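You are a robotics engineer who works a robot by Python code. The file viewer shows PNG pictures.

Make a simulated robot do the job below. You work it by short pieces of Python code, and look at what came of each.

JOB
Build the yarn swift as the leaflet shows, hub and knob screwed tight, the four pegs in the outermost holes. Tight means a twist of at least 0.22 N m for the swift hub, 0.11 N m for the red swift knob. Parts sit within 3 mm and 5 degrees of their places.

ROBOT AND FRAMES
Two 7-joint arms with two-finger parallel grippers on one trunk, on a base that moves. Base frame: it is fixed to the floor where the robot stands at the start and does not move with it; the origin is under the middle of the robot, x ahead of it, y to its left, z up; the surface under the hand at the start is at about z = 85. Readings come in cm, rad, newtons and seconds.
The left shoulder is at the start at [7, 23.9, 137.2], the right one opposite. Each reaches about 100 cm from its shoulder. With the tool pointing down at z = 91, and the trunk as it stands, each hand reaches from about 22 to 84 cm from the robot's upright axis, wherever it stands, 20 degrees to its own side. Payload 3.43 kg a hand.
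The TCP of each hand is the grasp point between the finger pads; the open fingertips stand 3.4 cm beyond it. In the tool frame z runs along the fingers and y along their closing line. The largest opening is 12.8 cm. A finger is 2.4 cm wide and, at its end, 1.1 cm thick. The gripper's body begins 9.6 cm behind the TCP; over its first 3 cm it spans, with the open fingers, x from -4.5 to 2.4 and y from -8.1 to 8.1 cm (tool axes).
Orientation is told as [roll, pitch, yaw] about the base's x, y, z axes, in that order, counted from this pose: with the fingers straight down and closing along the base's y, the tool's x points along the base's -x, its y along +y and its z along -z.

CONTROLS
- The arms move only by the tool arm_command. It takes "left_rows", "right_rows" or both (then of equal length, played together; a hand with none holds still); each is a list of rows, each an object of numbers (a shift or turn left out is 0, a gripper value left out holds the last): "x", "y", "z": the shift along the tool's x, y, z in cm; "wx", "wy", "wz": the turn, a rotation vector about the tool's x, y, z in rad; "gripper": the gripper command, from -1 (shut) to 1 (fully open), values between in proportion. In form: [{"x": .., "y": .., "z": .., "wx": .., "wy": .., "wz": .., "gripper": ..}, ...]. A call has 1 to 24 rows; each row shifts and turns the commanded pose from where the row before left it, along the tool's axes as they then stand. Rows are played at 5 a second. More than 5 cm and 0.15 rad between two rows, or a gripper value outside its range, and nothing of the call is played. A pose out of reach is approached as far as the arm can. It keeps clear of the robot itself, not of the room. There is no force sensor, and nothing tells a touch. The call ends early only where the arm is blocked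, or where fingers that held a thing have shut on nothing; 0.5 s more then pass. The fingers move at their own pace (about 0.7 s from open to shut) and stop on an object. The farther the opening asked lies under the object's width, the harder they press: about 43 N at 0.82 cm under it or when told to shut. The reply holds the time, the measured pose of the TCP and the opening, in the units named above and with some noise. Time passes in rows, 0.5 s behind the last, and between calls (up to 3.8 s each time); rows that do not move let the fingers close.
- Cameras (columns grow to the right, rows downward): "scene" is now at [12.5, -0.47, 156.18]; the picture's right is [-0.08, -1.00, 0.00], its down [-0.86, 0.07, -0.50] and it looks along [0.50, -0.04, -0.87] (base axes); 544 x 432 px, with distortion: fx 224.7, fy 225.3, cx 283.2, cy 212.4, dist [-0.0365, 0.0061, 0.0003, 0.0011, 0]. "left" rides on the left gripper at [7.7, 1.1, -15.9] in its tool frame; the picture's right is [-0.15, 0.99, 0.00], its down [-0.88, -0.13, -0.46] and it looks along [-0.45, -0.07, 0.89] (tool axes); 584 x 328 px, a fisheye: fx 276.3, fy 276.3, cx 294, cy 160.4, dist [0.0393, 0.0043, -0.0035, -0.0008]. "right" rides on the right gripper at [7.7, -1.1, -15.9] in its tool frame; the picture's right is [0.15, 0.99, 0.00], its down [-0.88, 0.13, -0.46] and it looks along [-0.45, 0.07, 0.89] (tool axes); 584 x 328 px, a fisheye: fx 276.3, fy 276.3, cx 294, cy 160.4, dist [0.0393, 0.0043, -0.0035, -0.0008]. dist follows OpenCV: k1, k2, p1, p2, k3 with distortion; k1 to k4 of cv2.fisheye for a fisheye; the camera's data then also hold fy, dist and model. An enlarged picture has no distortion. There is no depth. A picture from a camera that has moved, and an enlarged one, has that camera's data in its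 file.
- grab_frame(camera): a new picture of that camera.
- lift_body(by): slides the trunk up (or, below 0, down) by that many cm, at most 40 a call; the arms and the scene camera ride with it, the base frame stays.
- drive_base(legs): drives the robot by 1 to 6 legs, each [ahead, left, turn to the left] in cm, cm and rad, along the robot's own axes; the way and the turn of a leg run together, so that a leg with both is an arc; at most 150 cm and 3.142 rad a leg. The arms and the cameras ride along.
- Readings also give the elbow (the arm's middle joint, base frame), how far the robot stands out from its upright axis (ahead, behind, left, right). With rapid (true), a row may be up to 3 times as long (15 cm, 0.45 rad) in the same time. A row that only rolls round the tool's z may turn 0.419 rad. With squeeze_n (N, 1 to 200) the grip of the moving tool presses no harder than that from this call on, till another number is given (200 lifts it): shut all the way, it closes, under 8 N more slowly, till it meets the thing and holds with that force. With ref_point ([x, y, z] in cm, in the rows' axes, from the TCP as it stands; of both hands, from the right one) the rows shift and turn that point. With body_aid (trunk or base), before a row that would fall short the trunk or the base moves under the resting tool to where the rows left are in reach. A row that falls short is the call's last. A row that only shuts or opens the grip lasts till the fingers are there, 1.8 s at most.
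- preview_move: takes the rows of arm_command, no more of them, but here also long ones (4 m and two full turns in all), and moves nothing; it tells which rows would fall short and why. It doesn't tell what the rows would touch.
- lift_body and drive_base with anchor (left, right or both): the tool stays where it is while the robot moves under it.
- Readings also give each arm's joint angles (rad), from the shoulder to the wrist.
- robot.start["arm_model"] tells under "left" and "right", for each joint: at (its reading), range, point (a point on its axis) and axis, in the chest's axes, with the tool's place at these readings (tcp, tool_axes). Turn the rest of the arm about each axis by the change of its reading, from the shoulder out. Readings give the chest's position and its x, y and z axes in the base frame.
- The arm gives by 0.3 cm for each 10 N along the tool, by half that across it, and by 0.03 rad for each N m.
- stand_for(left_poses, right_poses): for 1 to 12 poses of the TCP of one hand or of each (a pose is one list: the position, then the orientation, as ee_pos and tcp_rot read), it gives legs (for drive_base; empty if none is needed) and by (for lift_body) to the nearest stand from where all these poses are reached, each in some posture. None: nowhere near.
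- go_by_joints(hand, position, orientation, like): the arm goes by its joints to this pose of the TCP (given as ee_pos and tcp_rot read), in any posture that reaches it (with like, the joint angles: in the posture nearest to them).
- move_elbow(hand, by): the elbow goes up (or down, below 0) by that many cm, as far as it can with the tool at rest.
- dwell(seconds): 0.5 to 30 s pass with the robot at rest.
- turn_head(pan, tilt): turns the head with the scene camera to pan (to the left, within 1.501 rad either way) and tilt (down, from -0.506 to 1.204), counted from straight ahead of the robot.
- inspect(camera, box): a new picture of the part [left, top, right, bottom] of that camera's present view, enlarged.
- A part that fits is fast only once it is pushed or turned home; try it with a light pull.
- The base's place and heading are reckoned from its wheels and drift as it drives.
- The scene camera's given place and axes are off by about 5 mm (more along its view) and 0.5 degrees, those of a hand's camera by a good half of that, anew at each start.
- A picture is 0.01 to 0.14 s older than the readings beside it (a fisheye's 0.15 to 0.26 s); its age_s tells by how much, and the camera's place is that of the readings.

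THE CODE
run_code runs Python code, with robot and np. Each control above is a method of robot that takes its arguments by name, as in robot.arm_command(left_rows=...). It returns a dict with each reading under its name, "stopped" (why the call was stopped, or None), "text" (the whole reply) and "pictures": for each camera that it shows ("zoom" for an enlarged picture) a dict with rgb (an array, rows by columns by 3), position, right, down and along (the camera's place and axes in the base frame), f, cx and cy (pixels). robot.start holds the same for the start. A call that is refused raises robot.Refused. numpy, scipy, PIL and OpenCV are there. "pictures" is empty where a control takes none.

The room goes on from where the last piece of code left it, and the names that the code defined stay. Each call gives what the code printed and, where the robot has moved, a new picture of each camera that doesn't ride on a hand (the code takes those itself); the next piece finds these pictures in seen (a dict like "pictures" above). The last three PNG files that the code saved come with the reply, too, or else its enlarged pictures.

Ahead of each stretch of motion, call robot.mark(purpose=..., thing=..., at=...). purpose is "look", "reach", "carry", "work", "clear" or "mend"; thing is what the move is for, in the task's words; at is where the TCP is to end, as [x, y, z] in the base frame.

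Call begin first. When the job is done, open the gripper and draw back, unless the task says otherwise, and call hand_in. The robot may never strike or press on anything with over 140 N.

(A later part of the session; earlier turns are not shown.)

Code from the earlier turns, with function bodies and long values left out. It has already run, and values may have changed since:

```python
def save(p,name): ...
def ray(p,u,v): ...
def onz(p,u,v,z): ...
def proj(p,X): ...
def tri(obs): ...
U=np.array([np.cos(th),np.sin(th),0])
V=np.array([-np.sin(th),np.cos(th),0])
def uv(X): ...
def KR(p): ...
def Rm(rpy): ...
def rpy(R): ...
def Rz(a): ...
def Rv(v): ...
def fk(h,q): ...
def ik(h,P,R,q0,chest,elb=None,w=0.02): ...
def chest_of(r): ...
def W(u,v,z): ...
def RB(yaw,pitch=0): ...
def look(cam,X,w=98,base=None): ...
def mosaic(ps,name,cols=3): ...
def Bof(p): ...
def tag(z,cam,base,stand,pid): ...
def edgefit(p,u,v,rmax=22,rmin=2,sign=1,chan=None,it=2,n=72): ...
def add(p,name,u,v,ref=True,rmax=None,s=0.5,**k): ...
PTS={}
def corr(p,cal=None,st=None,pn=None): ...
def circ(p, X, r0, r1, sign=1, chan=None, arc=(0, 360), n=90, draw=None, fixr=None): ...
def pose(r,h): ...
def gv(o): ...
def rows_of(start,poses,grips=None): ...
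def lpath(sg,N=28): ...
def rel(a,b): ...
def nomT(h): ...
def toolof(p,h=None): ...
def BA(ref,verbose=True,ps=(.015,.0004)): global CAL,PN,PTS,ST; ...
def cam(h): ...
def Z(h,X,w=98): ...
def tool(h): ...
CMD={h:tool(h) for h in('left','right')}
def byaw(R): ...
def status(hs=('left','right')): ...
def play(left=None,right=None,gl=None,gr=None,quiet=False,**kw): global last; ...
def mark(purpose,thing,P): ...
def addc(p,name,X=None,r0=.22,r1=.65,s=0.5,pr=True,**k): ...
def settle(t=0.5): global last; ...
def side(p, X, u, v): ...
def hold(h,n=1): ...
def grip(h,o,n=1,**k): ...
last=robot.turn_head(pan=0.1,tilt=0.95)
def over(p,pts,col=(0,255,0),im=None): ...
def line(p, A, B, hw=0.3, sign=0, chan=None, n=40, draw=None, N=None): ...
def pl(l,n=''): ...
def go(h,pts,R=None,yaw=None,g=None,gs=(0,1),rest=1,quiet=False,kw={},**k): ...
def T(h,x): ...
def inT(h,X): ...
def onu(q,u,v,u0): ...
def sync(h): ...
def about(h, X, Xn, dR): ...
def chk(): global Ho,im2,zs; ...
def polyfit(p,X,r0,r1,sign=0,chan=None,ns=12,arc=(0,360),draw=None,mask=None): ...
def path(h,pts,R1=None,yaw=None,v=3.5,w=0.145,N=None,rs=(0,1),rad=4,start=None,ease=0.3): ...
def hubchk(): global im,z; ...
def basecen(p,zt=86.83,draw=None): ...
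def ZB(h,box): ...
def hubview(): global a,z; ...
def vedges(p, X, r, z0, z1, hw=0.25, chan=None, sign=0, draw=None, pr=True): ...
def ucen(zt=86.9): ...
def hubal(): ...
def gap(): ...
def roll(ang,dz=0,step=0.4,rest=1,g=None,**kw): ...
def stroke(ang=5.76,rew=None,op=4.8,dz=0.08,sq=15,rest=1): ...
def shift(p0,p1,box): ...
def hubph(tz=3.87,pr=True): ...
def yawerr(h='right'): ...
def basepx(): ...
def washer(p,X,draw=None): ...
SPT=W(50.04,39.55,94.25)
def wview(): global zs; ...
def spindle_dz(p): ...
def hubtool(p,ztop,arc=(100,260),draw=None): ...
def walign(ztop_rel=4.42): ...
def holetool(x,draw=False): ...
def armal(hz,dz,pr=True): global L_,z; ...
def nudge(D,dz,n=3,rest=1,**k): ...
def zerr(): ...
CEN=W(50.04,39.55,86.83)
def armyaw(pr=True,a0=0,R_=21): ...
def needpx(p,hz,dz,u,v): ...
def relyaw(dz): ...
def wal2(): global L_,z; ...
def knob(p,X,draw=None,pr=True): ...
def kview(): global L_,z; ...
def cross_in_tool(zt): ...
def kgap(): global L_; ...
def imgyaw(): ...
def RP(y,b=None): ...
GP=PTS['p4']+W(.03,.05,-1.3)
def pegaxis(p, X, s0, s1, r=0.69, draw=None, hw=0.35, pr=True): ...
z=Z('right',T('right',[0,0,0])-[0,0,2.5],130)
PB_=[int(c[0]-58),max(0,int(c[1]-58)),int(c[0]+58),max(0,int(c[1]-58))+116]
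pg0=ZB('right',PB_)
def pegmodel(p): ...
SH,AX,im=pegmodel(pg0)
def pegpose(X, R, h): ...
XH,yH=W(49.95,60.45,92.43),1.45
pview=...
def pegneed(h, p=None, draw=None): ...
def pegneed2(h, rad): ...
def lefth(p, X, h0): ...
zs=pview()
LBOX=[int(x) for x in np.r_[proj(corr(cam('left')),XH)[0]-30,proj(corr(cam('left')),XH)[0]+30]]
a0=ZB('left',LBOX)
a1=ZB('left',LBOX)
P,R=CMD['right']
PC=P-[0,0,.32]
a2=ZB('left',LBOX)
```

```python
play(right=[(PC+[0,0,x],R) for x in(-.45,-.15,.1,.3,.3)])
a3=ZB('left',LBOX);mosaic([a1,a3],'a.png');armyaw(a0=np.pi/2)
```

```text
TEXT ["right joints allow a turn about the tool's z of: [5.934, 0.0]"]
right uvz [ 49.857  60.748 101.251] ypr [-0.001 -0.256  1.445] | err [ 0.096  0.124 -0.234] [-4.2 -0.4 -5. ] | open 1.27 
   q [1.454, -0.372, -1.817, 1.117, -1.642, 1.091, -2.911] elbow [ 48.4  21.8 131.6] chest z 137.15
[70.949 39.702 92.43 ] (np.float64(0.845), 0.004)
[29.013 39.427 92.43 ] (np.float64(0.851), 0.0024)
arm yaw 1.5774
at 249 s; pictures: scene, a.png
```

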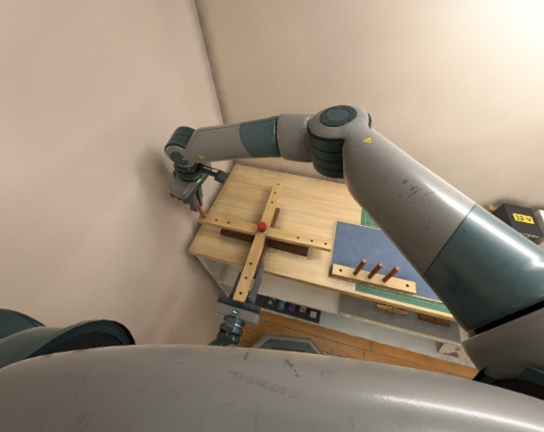

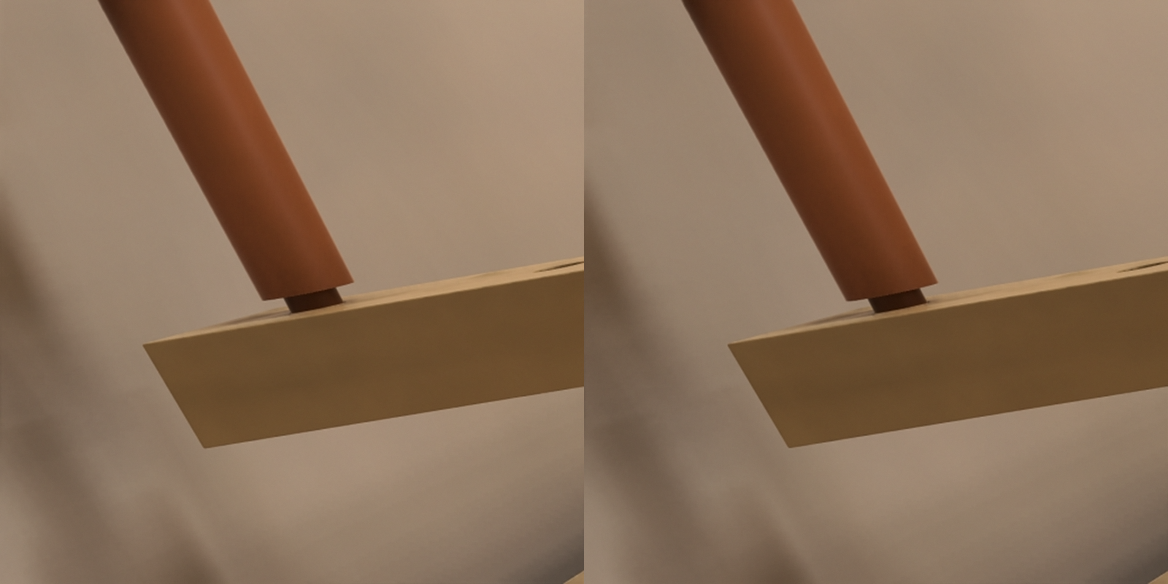

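```python
def release_and_next(name,nxt,label,yp=1.1):
    global GP
    P,R=CMD['right'];GP=PTS[nxt]+W(.05,.08,-1.3)
    mark('clear',name,P+[0,0,7])
    play(right=[(P,R)],gr=[3.0],quiet=True)
    p=path('right',[P+[0,0,9],GP+[0,0,12]+U*2,GP+[0,0,5.6]],RP(yp),v=4.9,rad=3.2,ease=.4,rs=(.15,.85))
    t=robot.preview_move(right_rows=rows_of(CMD['right'],p[:23]+[(GP,RP(yp))]))['text'];print(len(p),t)
    assert t.startswith('every')
    mark('reach',label,GP)
    play(right=p+p[-1:])
    z=Z('right',PTS[nxt],98);im=z['rgb'].copy();best=None
    for dx in(0,-.15,.15):
        for dy in(0,-.15,.15):
            f=circ(z,PTS[nxt]+[dx,dy,0],.32,.58,sign=0,fixr=.445)
            if best is None or f[2]<best[2]: best=f
    f=circ(z,best[0],.38,.52,sign=0,fixr=.445,draw=im);d=f[0]-tool('right')[0];print('peg offset',uv(d),f[2]);d[2]=0
    return d,im
mark('work','first peg',PC)
play(right=[(PC-[0,0,.05],R)]*2,quiet=True)
d,im=release_and_next('first peg','p3','second peg')
armyaw(a0=np.pi/2)
mosaic([im,Z('left',XH+[0,0,4],110),Z('scene',XH+[0,0,4],60)],'a.png')
```

```text
TEXT ["right joints allow a turn about the tool's z of: [5.934, 0.0]"]
TEXT ["right joints allow a turn about the tool's z of: [5.934, 0.0]"]
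19 every row is in reach
TEXT ["right joints allow a turn about the tool's z of: [5.934, -0.873]"]
right uvz [ 44.596   7.792 101.808] ypr [-0.003 -0.252  1.101] | err [-0.021  0.025 -0.056] [-8.   1.1  0.8] | open 2.97 
   q [1.557, 0.89, -2.047, 2.503, -2.168, 1.115, -2.353] elbow [ 46.8 -29.1 135. ] chest z 136.99
peg offset [-0.042  0.008 -4.244] 0.0038
[70.988 39.582 92.43 ] (np.float64(0.846), 0.004)
[29.05  39.292 92.43 ] (np.float64(0.852), 0.0031)
arm yaw 1.5777
at 256 s; pictures: scene, a.png
```

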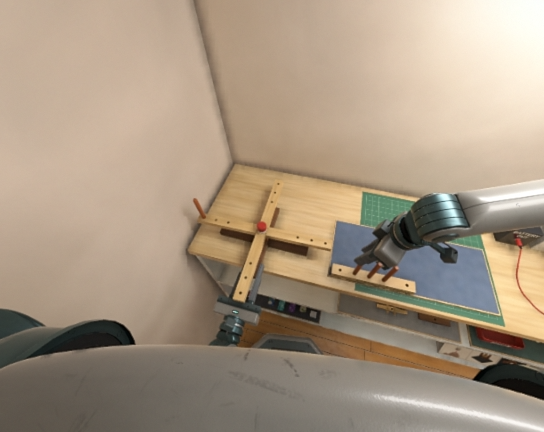

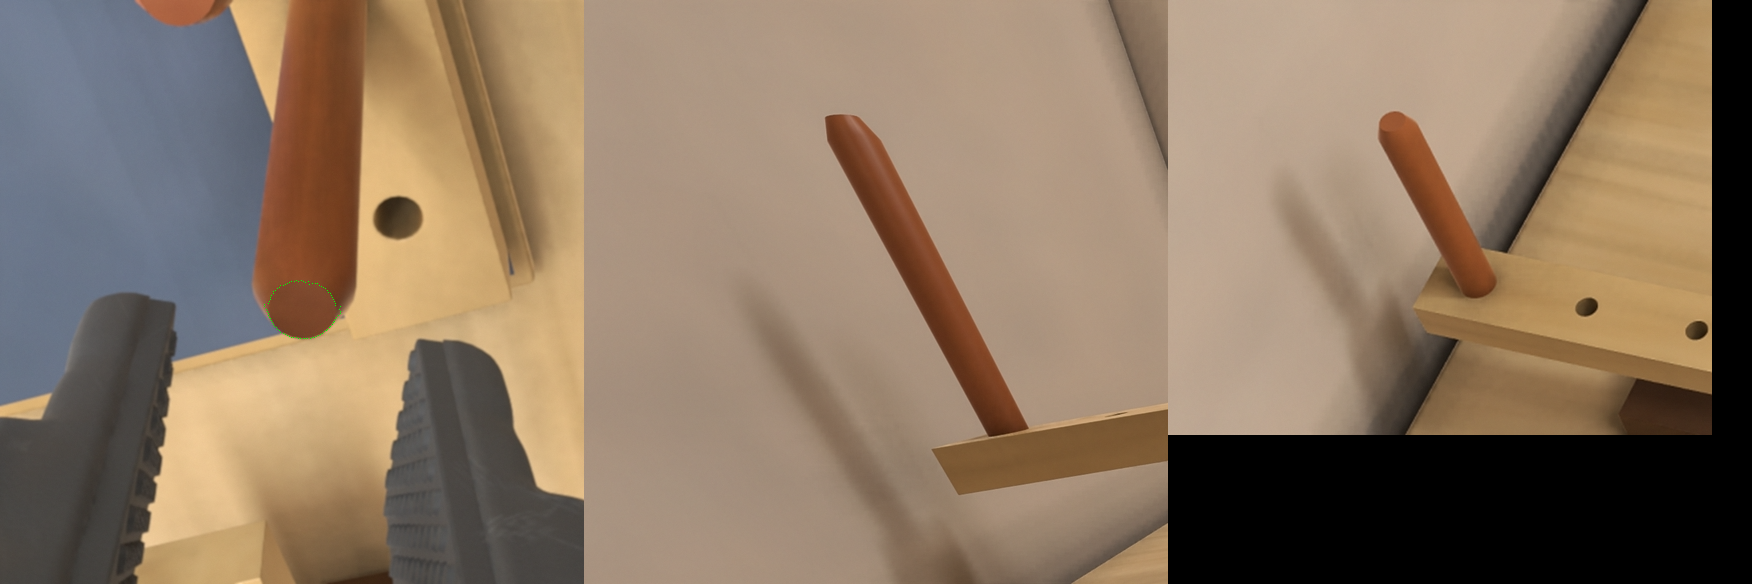

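```python
def pick_and_carry(label,d,X,y,via,b=None):
    global SH,AX,pg0,XH
    XH=X;P=CMD['right'][0]
    go('right',[P+0.6*d-[0,0,5.6]],v=2.2,rest=0,quiet=True)
    grip('right',0,squeeze_n=70,quiet=True);assert 1.1<last['right_opening']<1.45
    pg0=ZB('right',PB_);SH,AX,im=pegmodel(pg0);print(SH)
    RH=RP(y,b);PH=pegpose(XH,RH,3.1);P,R=CMD['right']
    p=[(P+[0,0,x],R) for x in(.12,.35,.7,1.25,2.1)]
    p+=path('right',[P+via,PH+[0,0,4.2],PH],RH,v=4.7,rad=3,ease=.45,start=p[-1],rs=(.15,.85));p+=p[-1:]
    t=robot.preview_move(right_rows=rows_of(CMD['right'],p[3:26]+[(PH-[0,0,3.5],RH)]))['text'];print(len(p),t)
    print([uv(P+R@(SH+AX*1.6)).round(1) for P,R in p[4:12]]);assert t.startswith('every')
    mark('carry',label,PH-[0,0,3.1]);play(right=p)
    zs=pview();mosaic(zs+[im],'a.png',3);return zs
zs=pick_and_carry('second peg',d,W(70.95,39.65,92.43),1.2,W(3.5,1,11))
```

```text
TEXT ["right joints allow a turn about the tool's z of: [6.109, -1.047]"]
TEXT ["right joints allow a turn about the tool's z of: [6.109, -1.047]"]
shoulder [44.654  7.763 87.6  ] 0.0025 top [44.606  7.804 97.56 ] 0.0039 tcp [44.566  7.751 96.174]
[ 2.143 -0.009  8.302]
22 right hand would fall short: row 14, 15, 20 (row 14: joint 7 at its end (1 is at the shoulder); short by 0.6 cm and 0.0 rad; another posture of the arm reaches the last pose; with body_aid the robot looks for a place from which the rows are in reach)
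[array([44.6,  7.8, 88.2]), array([45. ,  7.9, 89.2]), array([46.1,  8.3, 92. ]), array([47.8,  8.9, 95.8]), array([50.5, 12. , 97.2]), array([53.1, 15.6, 97.3]), array([55.8, 19.2, 97.4]), array([58.5, 22.8, 97.6])]
Traceback (most recent call last):
  File "code108", line 14, in <module>
    zs=pick_and_carry('second peg',d,W(70.95,39.65,92.43),1.2,W(3.5,1,11))
  File "code108", line 11, in pick_and_carry
    print([uv(P+R@(SH+AX*1.6)).round(1) for P,R in p[4:12]]);assert t.startswith('every')
                                                                    ~~~~~~~~~~~~^^^^^^^^^
AssertionError
at 259 s; pictures: scene, 1466_zoom.png
```

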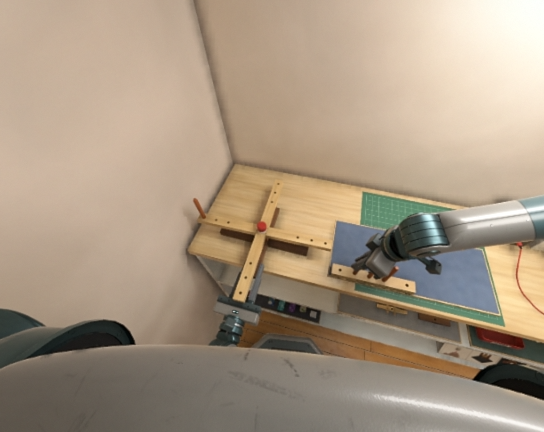

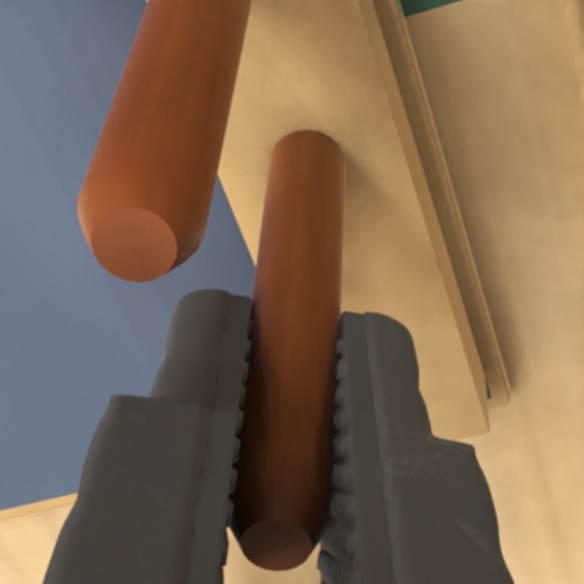

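```python
def carry_peg(label,X,y,via,b=None,via2=[]):
    global XH
    XH=X;RH=RP(y,b);PH=pegpose(XH,RH,3.1);P,R=CMD['right']
    p=[(P+[0,0,x],R) for x in(.12,.35,.7,1.3,2.3)]
    p+=path('right',[P+via]+via2+[PH+[0,0,4.2],PH],RH,v=4.7,rad=3,ease=.45,start=p[-1],rs=(.15,.85));p+=p[-1:]
    t=robot.preview_move(right_rows=rows_of(CMD['right'],p[3:26]+[(PH-[0,0,3.5],RH)]))['text'];print(len(p),t)
    print([uv(P+R@(SH+AX*1.6)).round(1) for P,R in p[4:12]]);assert t.startswith('every')
    mark('carry',label,PH-[0,0,3.1]);play(right=p)
    zs=pview();mosaic(zs,'a.png',2);return zs
zs=carry_peg('second peg',W(70.95,39.65,92.43),0.85,W(3.5,1,11))
```

```text
22 every row is in reach
[array([44.6,  7.8, 88.4]), array([45. ,  8. , 89.4]), array([46.2,  8.3, 92.2]), array([47.9,  9. , 95.9]), array([50.5, 12.1, 97.2]), array([53.2, 15.7, 97.3]), array([55.9, 19.3, 97.4]), array([58.5, 22.9, 97.6])]
TEXT ["right joints allow a turn about the tool's z of: [6.109, -0.349]"]
right uvz [ 70.85   39.73  104.166] ypr [-0.008 -0.256  0.853] | err [-0.052  0.122  0.062] [-7.9 -3.2  0.9] | open 1.26 
   q [1.546, 0.065, -1.831, 1.248, -1.649, 1.094, -2.615] elbow [ 55.3   4.3 135.1] chest z 137.12
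at 271 s; pictures: scene, a.png
```

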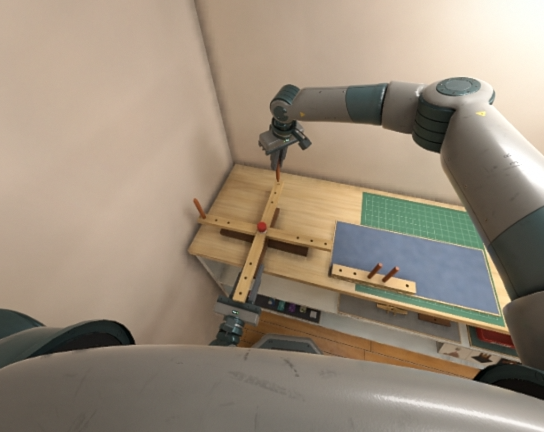

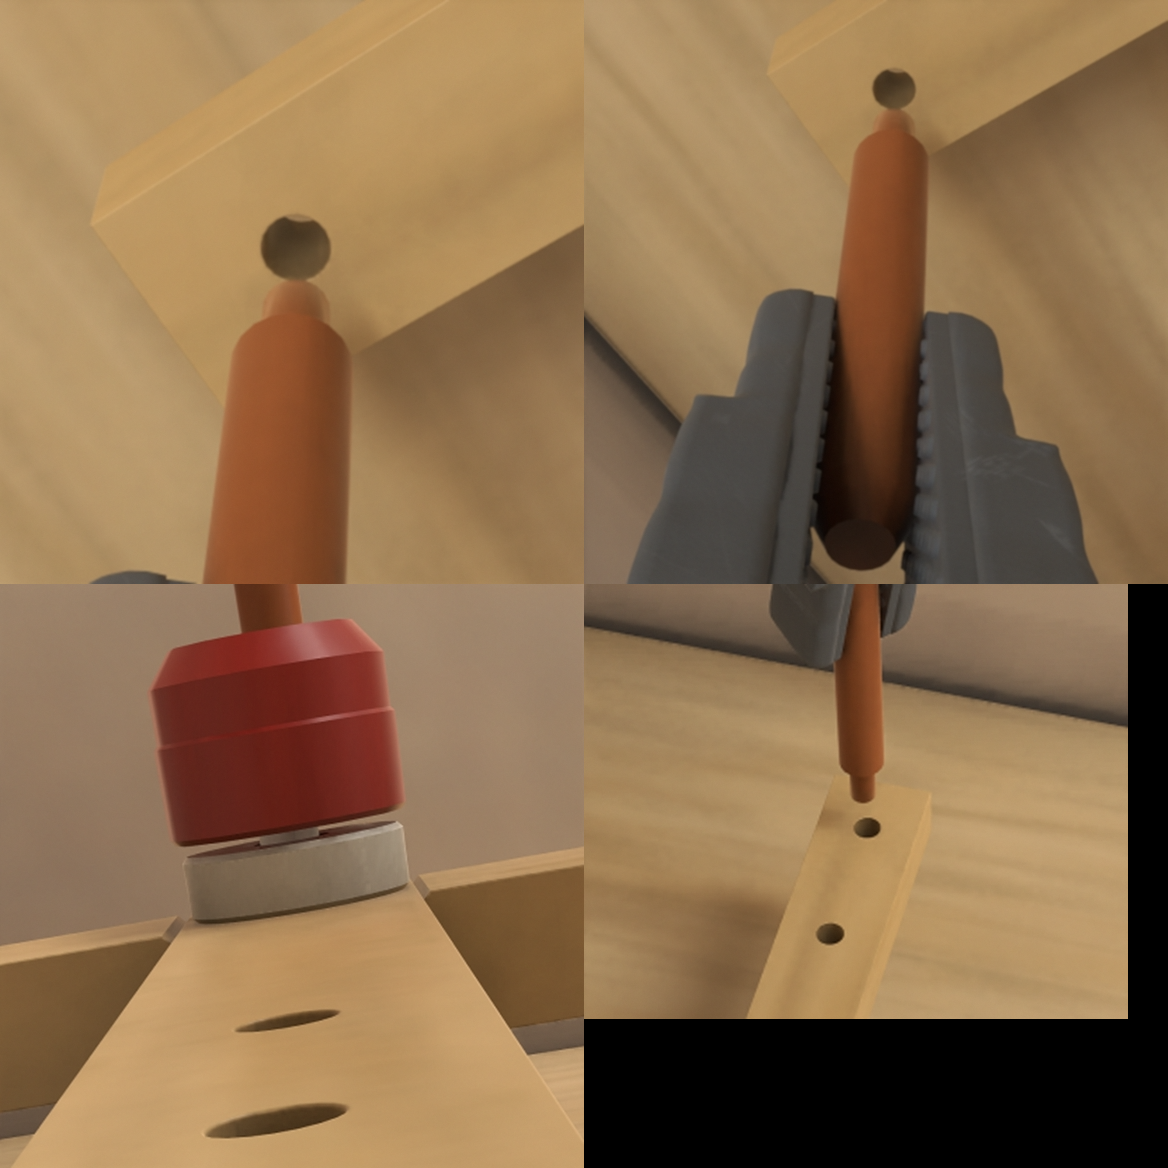

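```python
def bestcirc(p,X,r,arc,draw=None,sign=1,st=.15):
    best=None
    for dx in(0,-st,st):
        for dy in(0,-st,st):
            f=circ(p,X+[dx,dy,0],r-.13,r+.16,sign=sign,chan=[0,1,0],arc=arc,fixr=r)
            if best is None or f[2]<best[2]: best=f
    return circ(p,best[0],r-.08,r+.08,sign=sign,chan=[0,1,0],arc=arc,fixr=r,draw=draw)
def pegtri(h,ps,sp=None):
    S=T('right',SH);A=np.zeros((3,3));b=np.zeros(3);ims=[];sp=sp or(110 if h>2.4 else 70)
    for p,w in ps:
        o=corr(p)['position'];n=S-o;yd=np.degrees(np.arctan2(n[1],n[0]))+180;im=p['rgb'].copy()
        s=bestcirc(p,S,.685,(yd-88,yd+88),im);f=bestcirc(p,s[0]-[0,0,h],.424,(yd-sp,yd+sp),im)
        d=f[0]-s[0];r=(f[0]-o)/np.linalg.norm(f[0]-o);M=w*(np.eye(3)-np.outer(r,r));A+=M;b+=M@d;ims.append(im)
        print(p['cam'],'dev',uv(s[0]-S),s[2],'need',uv(d),f[2],'slope',uv(r/r[2])[:2])
    d=np.linalg.solve(A,b);print('tri',uv(d));return d,ims
d,ims=pegtri(3.1,[(zs[0],4),(zs[3],1)]);mosaic(ims,'a.png')
```

```text
right dev [-0.001 -0.01   0.   ] 0.0034 need [ 0.052 -0.077 -3.1  ] 0.0067 slope [-0.282 -0.358]
scene dev [-0.153 -0.048  0.   ] 0.0102 need [ 0.088 -0.082 -3.1  ] 0.0035 slope [-0.875 -0.255]
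tri [ 0.036 -0.098 -3.041]
at 275 s; pictures: a.png
```

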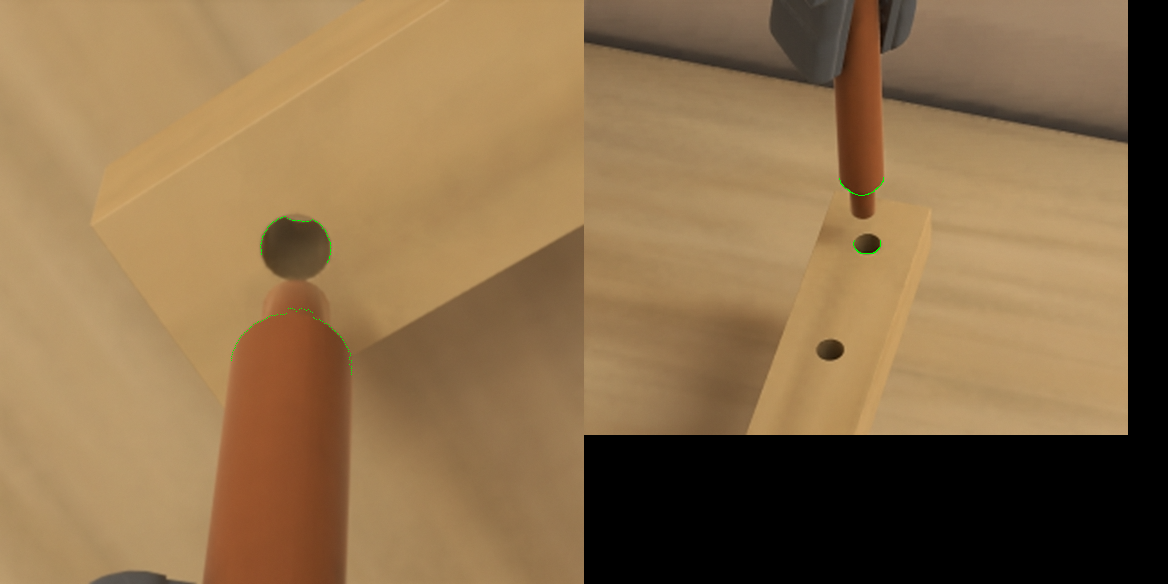

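```python
nudge(W(.03,-.04,0),1.2,n=3,rest=2)
zs=pview();d,ims=pegtri(1.84,[(zs[0],4),(zs[3],1)]);mosaic(ims,'a.png')
```

```text
TEXT ["right joints allow a turn about the tool's z of: [6.109, -0.349]"]
right uvz [ 70.899  39.593 102.79 ] ypr [-0.008 -0.255  0.853] | err [-0.032  0.025 -0.114] [-9.1 -2.5  0.7] | open 1.26 
   q [1.529, 0.065, -1.838, 1.237, -1.662, 1.082, -2.618] elbow [ 55.3   4.6 134.6] chest z 137.12
right dev [-0.014 -0.007  0.   ] 0.0047 need [ 0.016  0.018 -1.84 ] 0.0047 slope [-0.294 -0.38 ]
scene dev [-0.03  0.    0.  ] 0.0088 need [ 0.055 -0.01  -1.84 ] 0.0034 slope [-0.875 -0.254]
tri [-0.01  -0.017 -1.757]
at 282 s; pictures: scene, a.png
```

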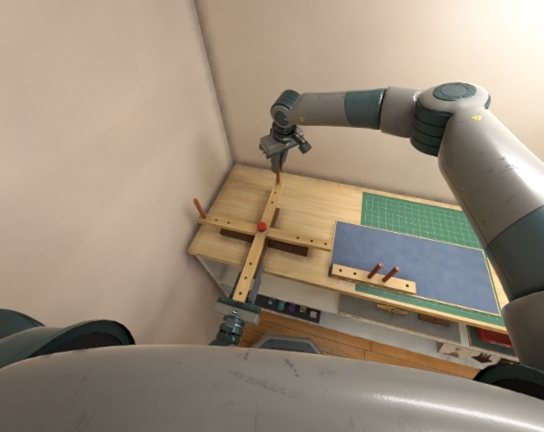

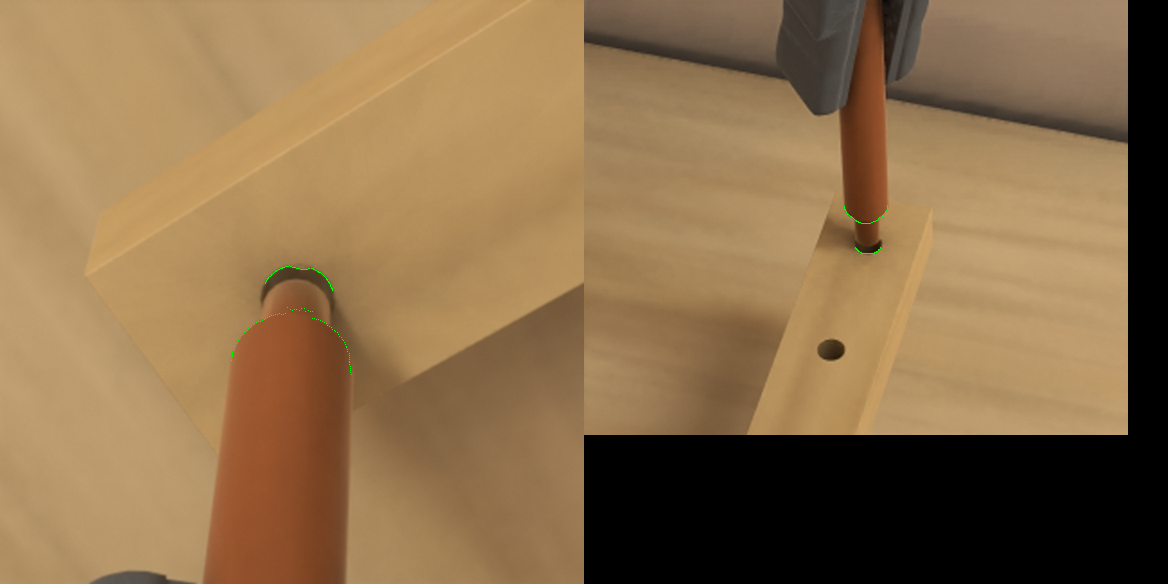

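```python
def seat(label,d,h):
    P,R=CMD['right'];D=np.r_[d[:2],0];mark('work',label,P-[0,0,h])
    play(right=[(P+D-[0,0,x],R) for x in(.1,.3,.6,1.0,1.45,h+.05,h+.15,h+.15)])
    zs=pview();mosaic(zs+[Z('left',W(49.8,60.5,96),110),cam('left')],'a.png',3);return zs
zs=seat('second peg',d*.5,1.76);armyaw(False) if False else None
```

```text
TEXT ["right joints allow a turn about the tool's z of: [5.76, -0.349]"]
right uvz [ 70.886  39.584 100.951] ypr [-0.007 -0.256  0.854] | err [-0.04   0.025 -0.043] [-7.9 -2.4  1.7] | open 1.26 
   q [1.504, 0.059, -1.848, 1.225, -1.679, 1.059, -2.618] elbow [ 55.3   4.5 133.6] chest z 137.12
at 287 s; pictures: scene, a.png
```

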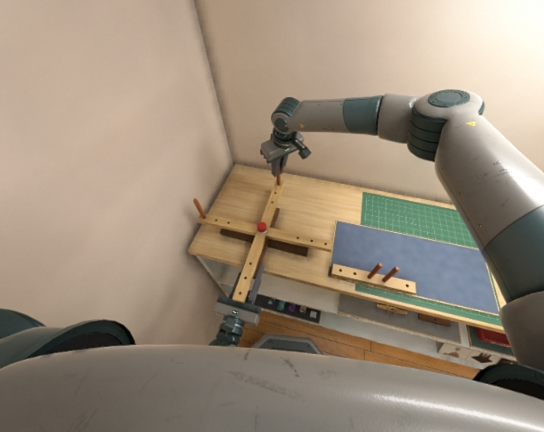

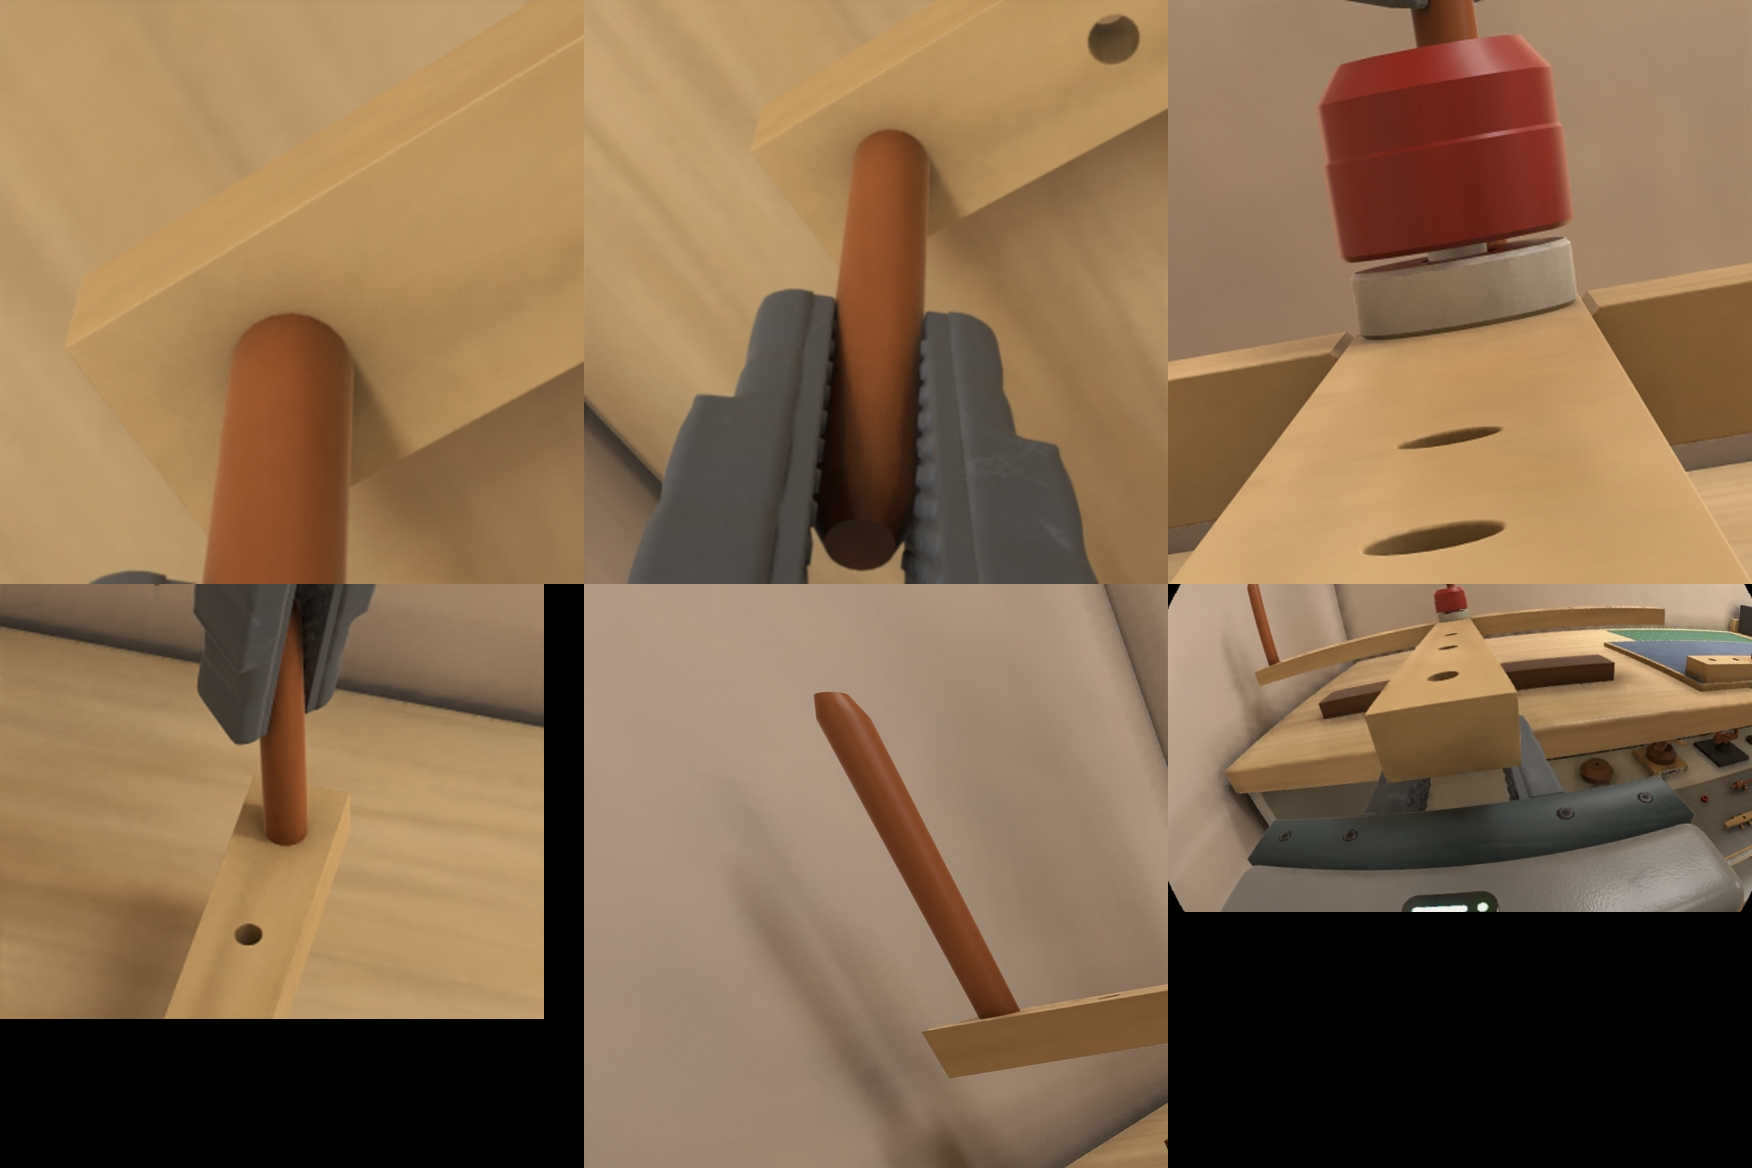

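```python
BETA=0.14
d,im=release_and_next('second peg','p2','third peg',yp=1.1)
def armyaw2():
    o={}
    for n,dv in(('back',U*16.5),('front',-U*16.5),('left',V*16.5),('right',-V*16.5),('front21',-U*21),('right21',-V*21)):
        c=np.r_[CEN[:2],92.43]+dv;p=Z('scene',c,60);f=bestcirc(p,c,.424,(0,360),st=.3);o[n]=f[0];print(n,uv(f[0]),f[2])
    d=uv(o['back']-o['front']);print('yaw',np.arctan2(d[1],d[0]));return o
o=armyaw2()
mosaic([im,Z('scene',XH+[0,0,4],60)],'a.png')
```

```text
TEXT ["right joints allow a turn about the tool's z of: [5.76, -0.349]"]
17 every row is in reach
TEXT ["right joints allow a turn about the tool's z of: [5.76, -0.698]"]
right uvz [ 44.479   3.305 101.772] ypr [-0.005 -0.139  1.099] | err [-0.136  0.038 -0.085] [-3.2 -4.1 -1.9] | open 2.95 
   q [1.599, 0.958, -2.077, 2.484, -2.049, 1.164, -2.477] elbow [ 44.8 -31.5 136.6] chest z 137.17
peg offset [-0.024  0.077 -4.219] 0.0067
back [66.482 39.48  92.43 ] 0.0021
front [33.539 39.342 92.43 ] 0.0022
left [49.907 55.914 92.43 ] 0.002
right [50.183 22.948 92.43 ] 0.0021
front21 [29.061 39.331 92.43 ] 0.0021
right21 [50.204 18.462 92.43 ] 0.002
yaw 0.004169343959104368
at 298 s; pictures: scene, a.png
```

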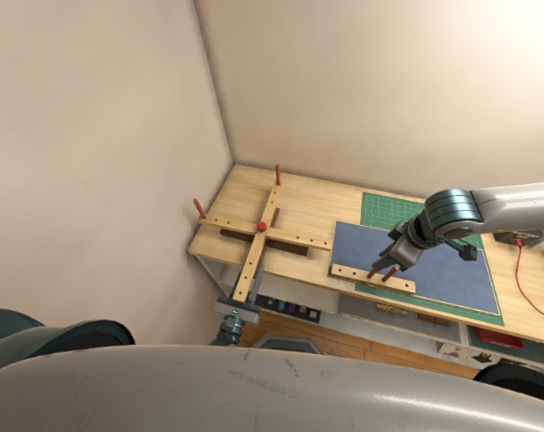

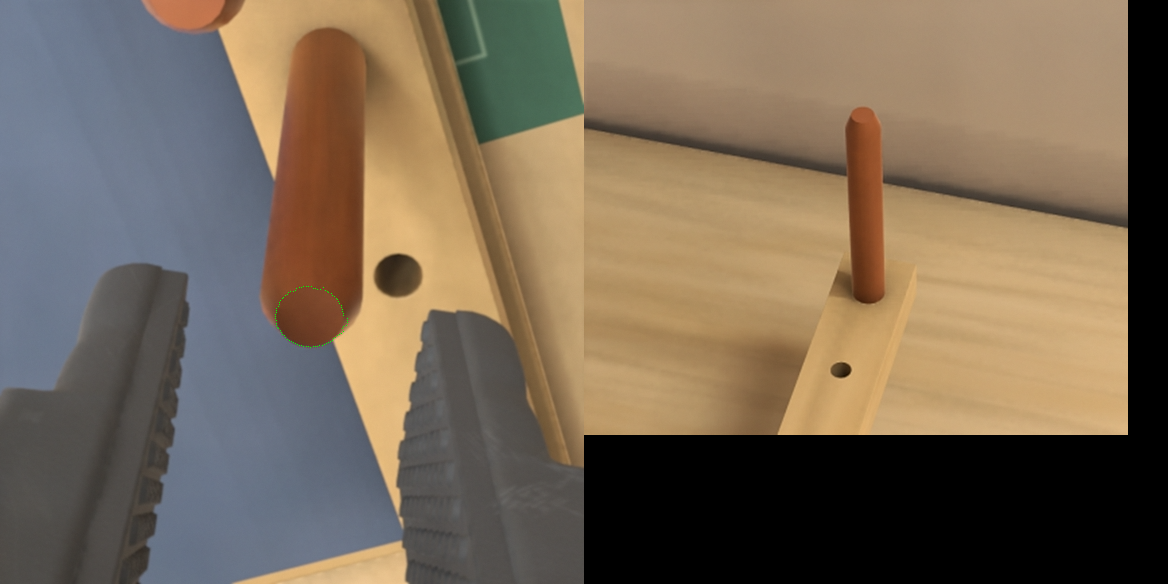

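```python
def pick_peg(d):
    global SH,AX,pg0,PB_
    P=CMD['right'][0]
    go('right',[P+0.6*d-[0,0,5.6]],v=2.2,rest=0,quiet=True)
    grip('right',0,squeeze_n=70,quiet=True);assert 1.1<last['right_opening']<1.45
    c=proj(corr(cam('right')),tool('right')[0]-[0,0,4])[0];PB_=[int(c[0]-58),max(0,int(c[1]-58)),int(c[0]+58),max(0,int(c[1]-58))+116]
    pg0=ZB('right',PB_);SH,AX,im=pegmodel(pg0);print(SH)
pick_peg(d)
zs=carry_peg('third peg',W(29.06,39.35,92.43),1.45,W(1.5,1.5,11),via2=[W(42,26,108)])
```

```text
TEXT ["right joints allow a turn about the tool's z of: [6.109, -0.698]"]
TEXT ["right joints allow a turn about the tool's z of: [6.109, -0.698]"]
shoulder [44.524  3.314 87.6  ] 0.0039 top [44.502  3.367 97.56 ] 0.0036 tcp [44.475  3.343 96.183]
[ 1.194 -0.015  8.499]
22 every row is in reach
[array([44.6,  3.3, 88.4]), array([44.8,  3.5, 89.5]), array([45.3,  4. , 92.5]), array([45.8,  5.4, 96.4]), array([45.2,  9.7, 97.2]), array([44.3, 14.2, 97.4]), array([43.4, 18.7, 97.6]), array([42.6, 23.2, 97.7])]
TEXT ["right joints allow a turn about the tool's z of: [5.411, -1.047]"]
right uvz [ 28.906  39.348 103.881] ypr [-0.005 -0.133  1.452] | err [-0.139  0.001 -0.232] [-7.8 -3.6  1.2] | open 1.27 
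   q [1.555, -0.175, -1.866, 2.162, -1.876, 1.279, -2.049] elbow [ 52.6  14.3 135.6] chest z 137.28
at 313 s; pictures: scene, a.png
```

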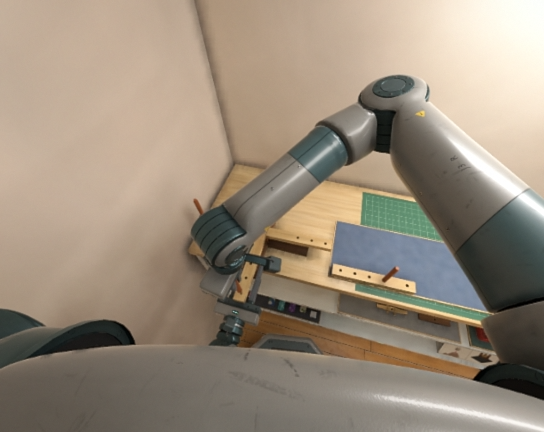

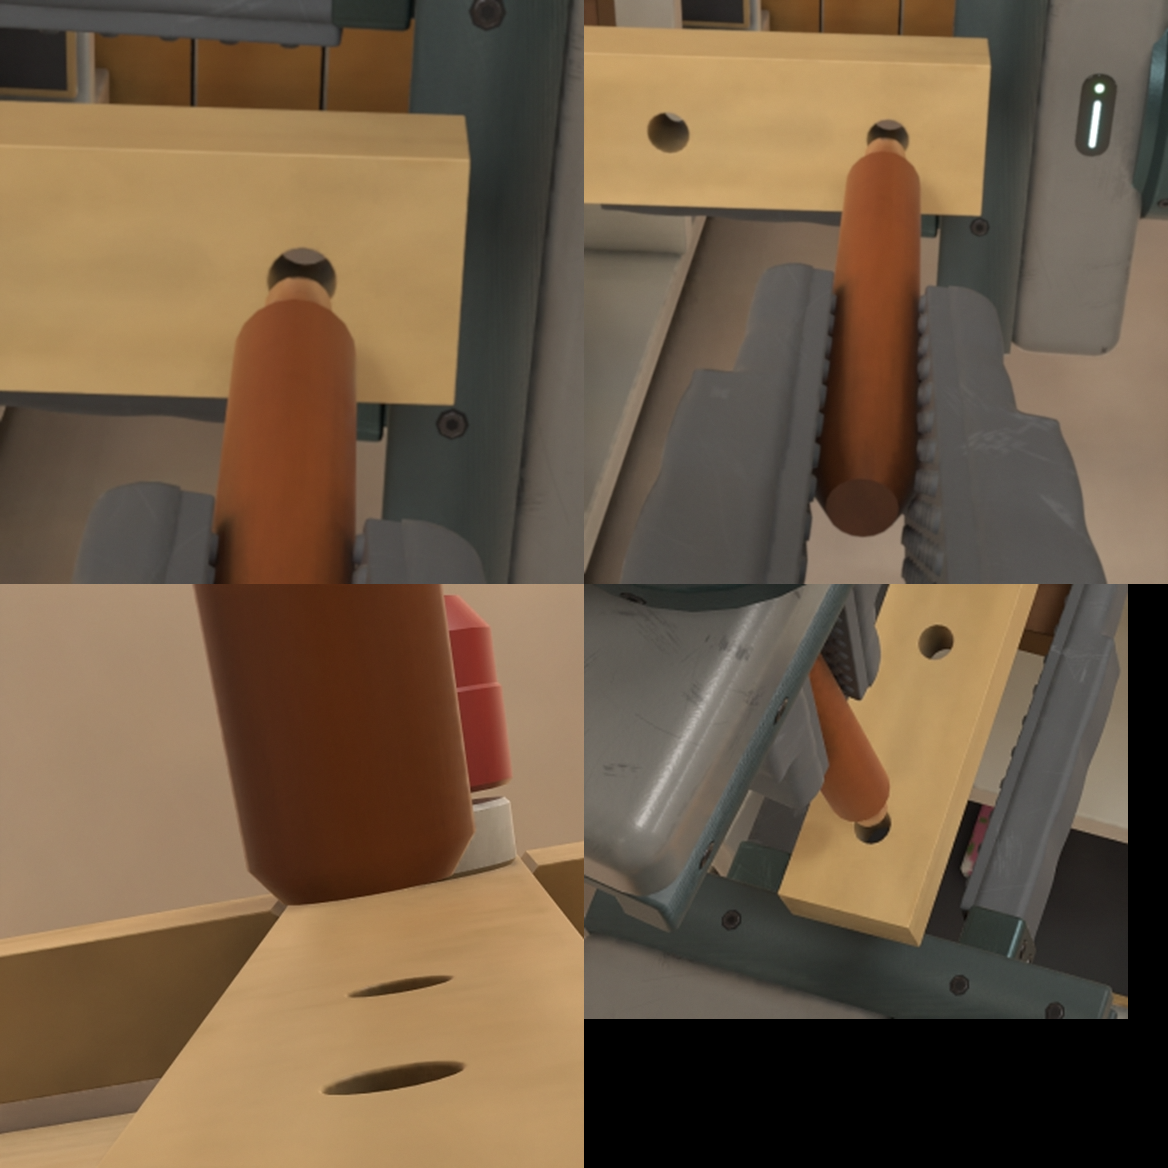

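```python
def frontal(h0):
    L=Z('left',XH+[0,0,.8],110);im=L['rgb'].copy()
    f=bestcirc(L,XH+W(0,.1,0),.424,(0,360),im,st=.25)
    for k in range(2): f=bestcirc(L,f[0],.424,(0,360),im,st=.25)
    X=f[0];print('hole',uv(X),f[2])
    ax=vedges(L,X,.39,X[2]+h0-1.3,X[2]+h0-.7,hw=.3,chan=[0,1,0],sign=1,draw=im)
    l=line(L,X+W(-.25,.12,h0-1.6),X+W(-.25,-.12,h0-1.6),hw=.35,N=[0,0,1],sign=-1,chan=[0,1,0],n=12,draw=im);h=(l[0][2]+l[1][2])/2-X[2]+1.6
    print('need v',ax[0],'h',h);return ax[0],h,im
dv,h,im=frontal(3.0);im2=z['rgb'].copy();d=pegneed(h,draw=im2);im3=pegneed2(h,-U);mosaic([im,im2,im3],'a.png')
```

```text
hole [28.386 39.735 92.43 ] 0.0288
axis [0.044 0.128] dia [0.639 0.93 ] res [0.143 0.18 ]
need v 0.044498770004545884 h 2.815155183397684
shoulder dev [-0.005  0.001  0.   ] 0.0036 need [-0.011  0.157 -2.815] 0.0028
edges: need [-0.009  0.09  -0.   ] width 3.183 [ 0.021 -0.003]
at 319 s; pictures: a.png
```

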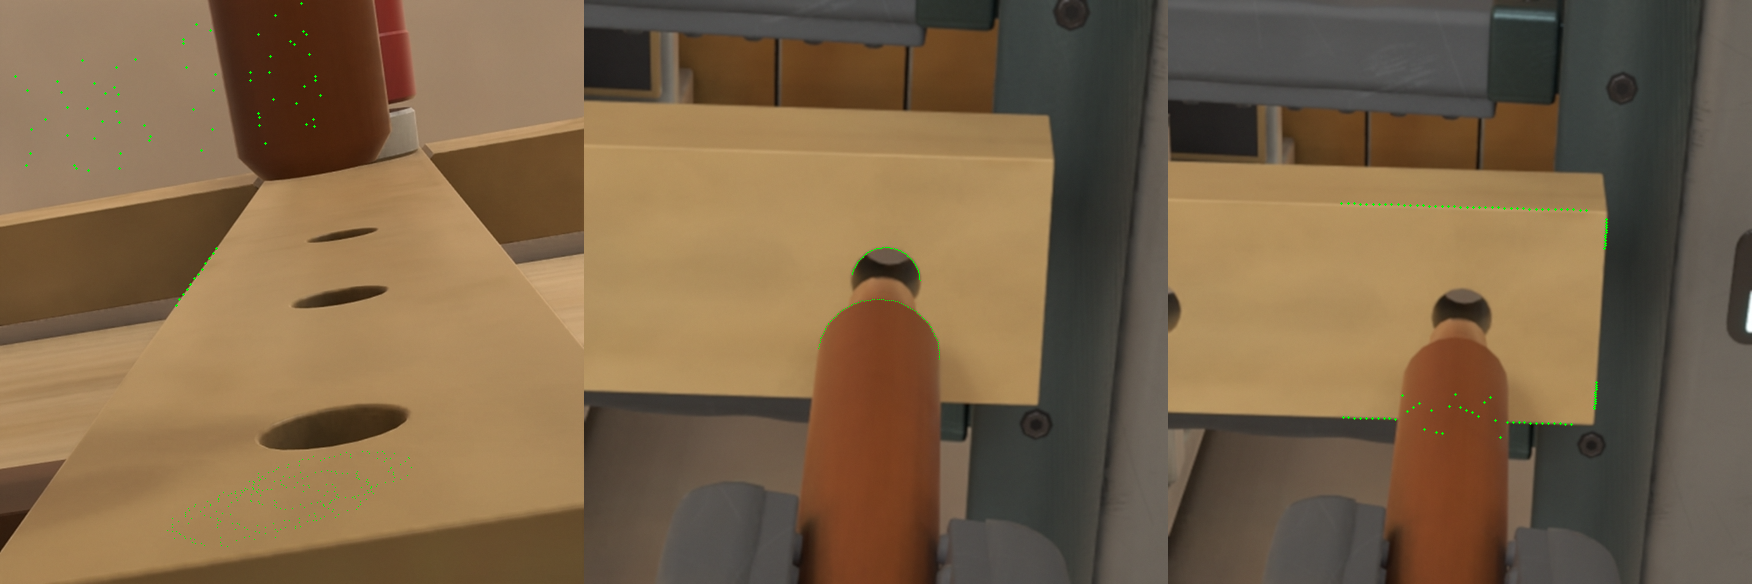

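```python
L=Z('left',XH+[0,0,.8],110);q=corr(L);Xh=onu(q,333,426,29.06);Xp=onu(q,314,142.5,29.06);Xt=onu(q,320,169,29.06)
print(uv(Xh),uv(Xp-Xh),uv(Xt-Xh));h=(Xt-Xh)[2]+1.6;dv=-(Xp-Xh)@V;d=pegneed(h)
nudge(W(-.01,(dv+d@V)/2,0),h-1.8,n=3,rest=2)
zs=pview();L=Z('left',XH+[0,0,.8],110);im=z['rgb'].copy();d=pegneed(1.75,draw=im);mosaic([im,L],'a.png')
```

```text
[29.06  39.286 92.652] [ 0.    -0.144  1.427] [-0.    -0.153  1.302]
shoulder dev [-0.005  0.002  0.   ] 0.0035 need [-0.01   0.188 -2.902] 0.0024
TEXT ["right joints allow a turn about the tool's z of: [5.411, -1.047]"]
right uvz [ 28.96   39.522 102.812] ypr [-0.004 -0.135  1.45 ] | err [-0.075  0.008 -0.199] [-5.7 -3.4 -0.5] | open 1.27 
   q [1.538, -0.178, -1.885, 2.149, -1.895, 1.272, -2.053] elbow [ 52.8  14.2 134.9] chest z 137.28
shoulder dev [-0.005 -0.005  0.   ] 0.0037 need [-0.081 -0.144 -1.75 ] 0.0041
at 328 s; pictures: scene, a.png
```

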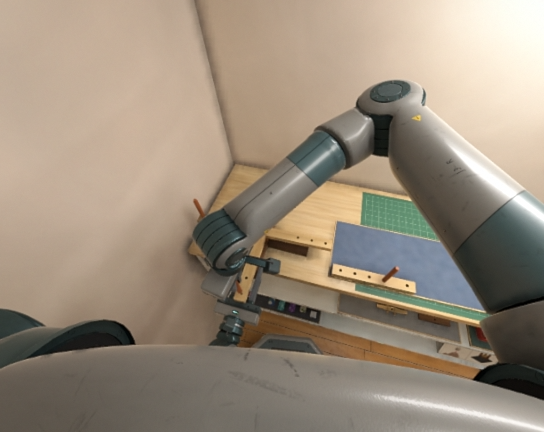

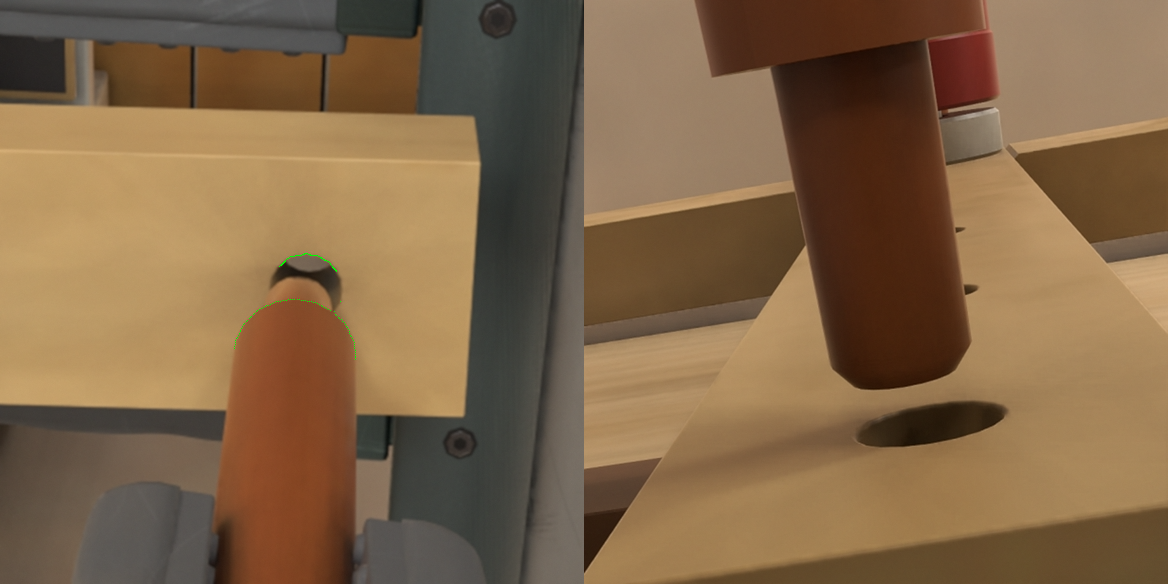

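```python
q=corr(L);Xh=onu(q,348,423,29.06);print(uv(onu(q,317,354,29.14)-Xh))
nudge(W(-.07,-.10,0),.15,n=2,rest=1)
zs=pview();L=Z('left',XH+[0,0,.8],110);im=z['rgb'].copy();d=pegneed(1.7,draw=im);mosaic([im,L],'a.png')
```

```text
[0.08  0.112 0.382]
TEXT ["right joints allow a turn about the tool's z of: [5.411, -1.047]"]
right uvz [ 28.829  39.456 102.494] ypr [-0.004 -0.133  1.45 ] | err [-0.136  0.042 -0.367] [-7.5 -3.2 -0.2] | open 1.27 
   q [1.534, -0.182, -1.89, 2.149, -1.901, 1.272, -2.047] elbow [ 52.5  14.4 134.9] chest z 137.28
shoulder dev [-0.017 -0.006  0.   ] 0.0037 need [ 0.091 -0.158 -1.7  ] 0.0028
at 336 s; pictures: scene, a.png
```

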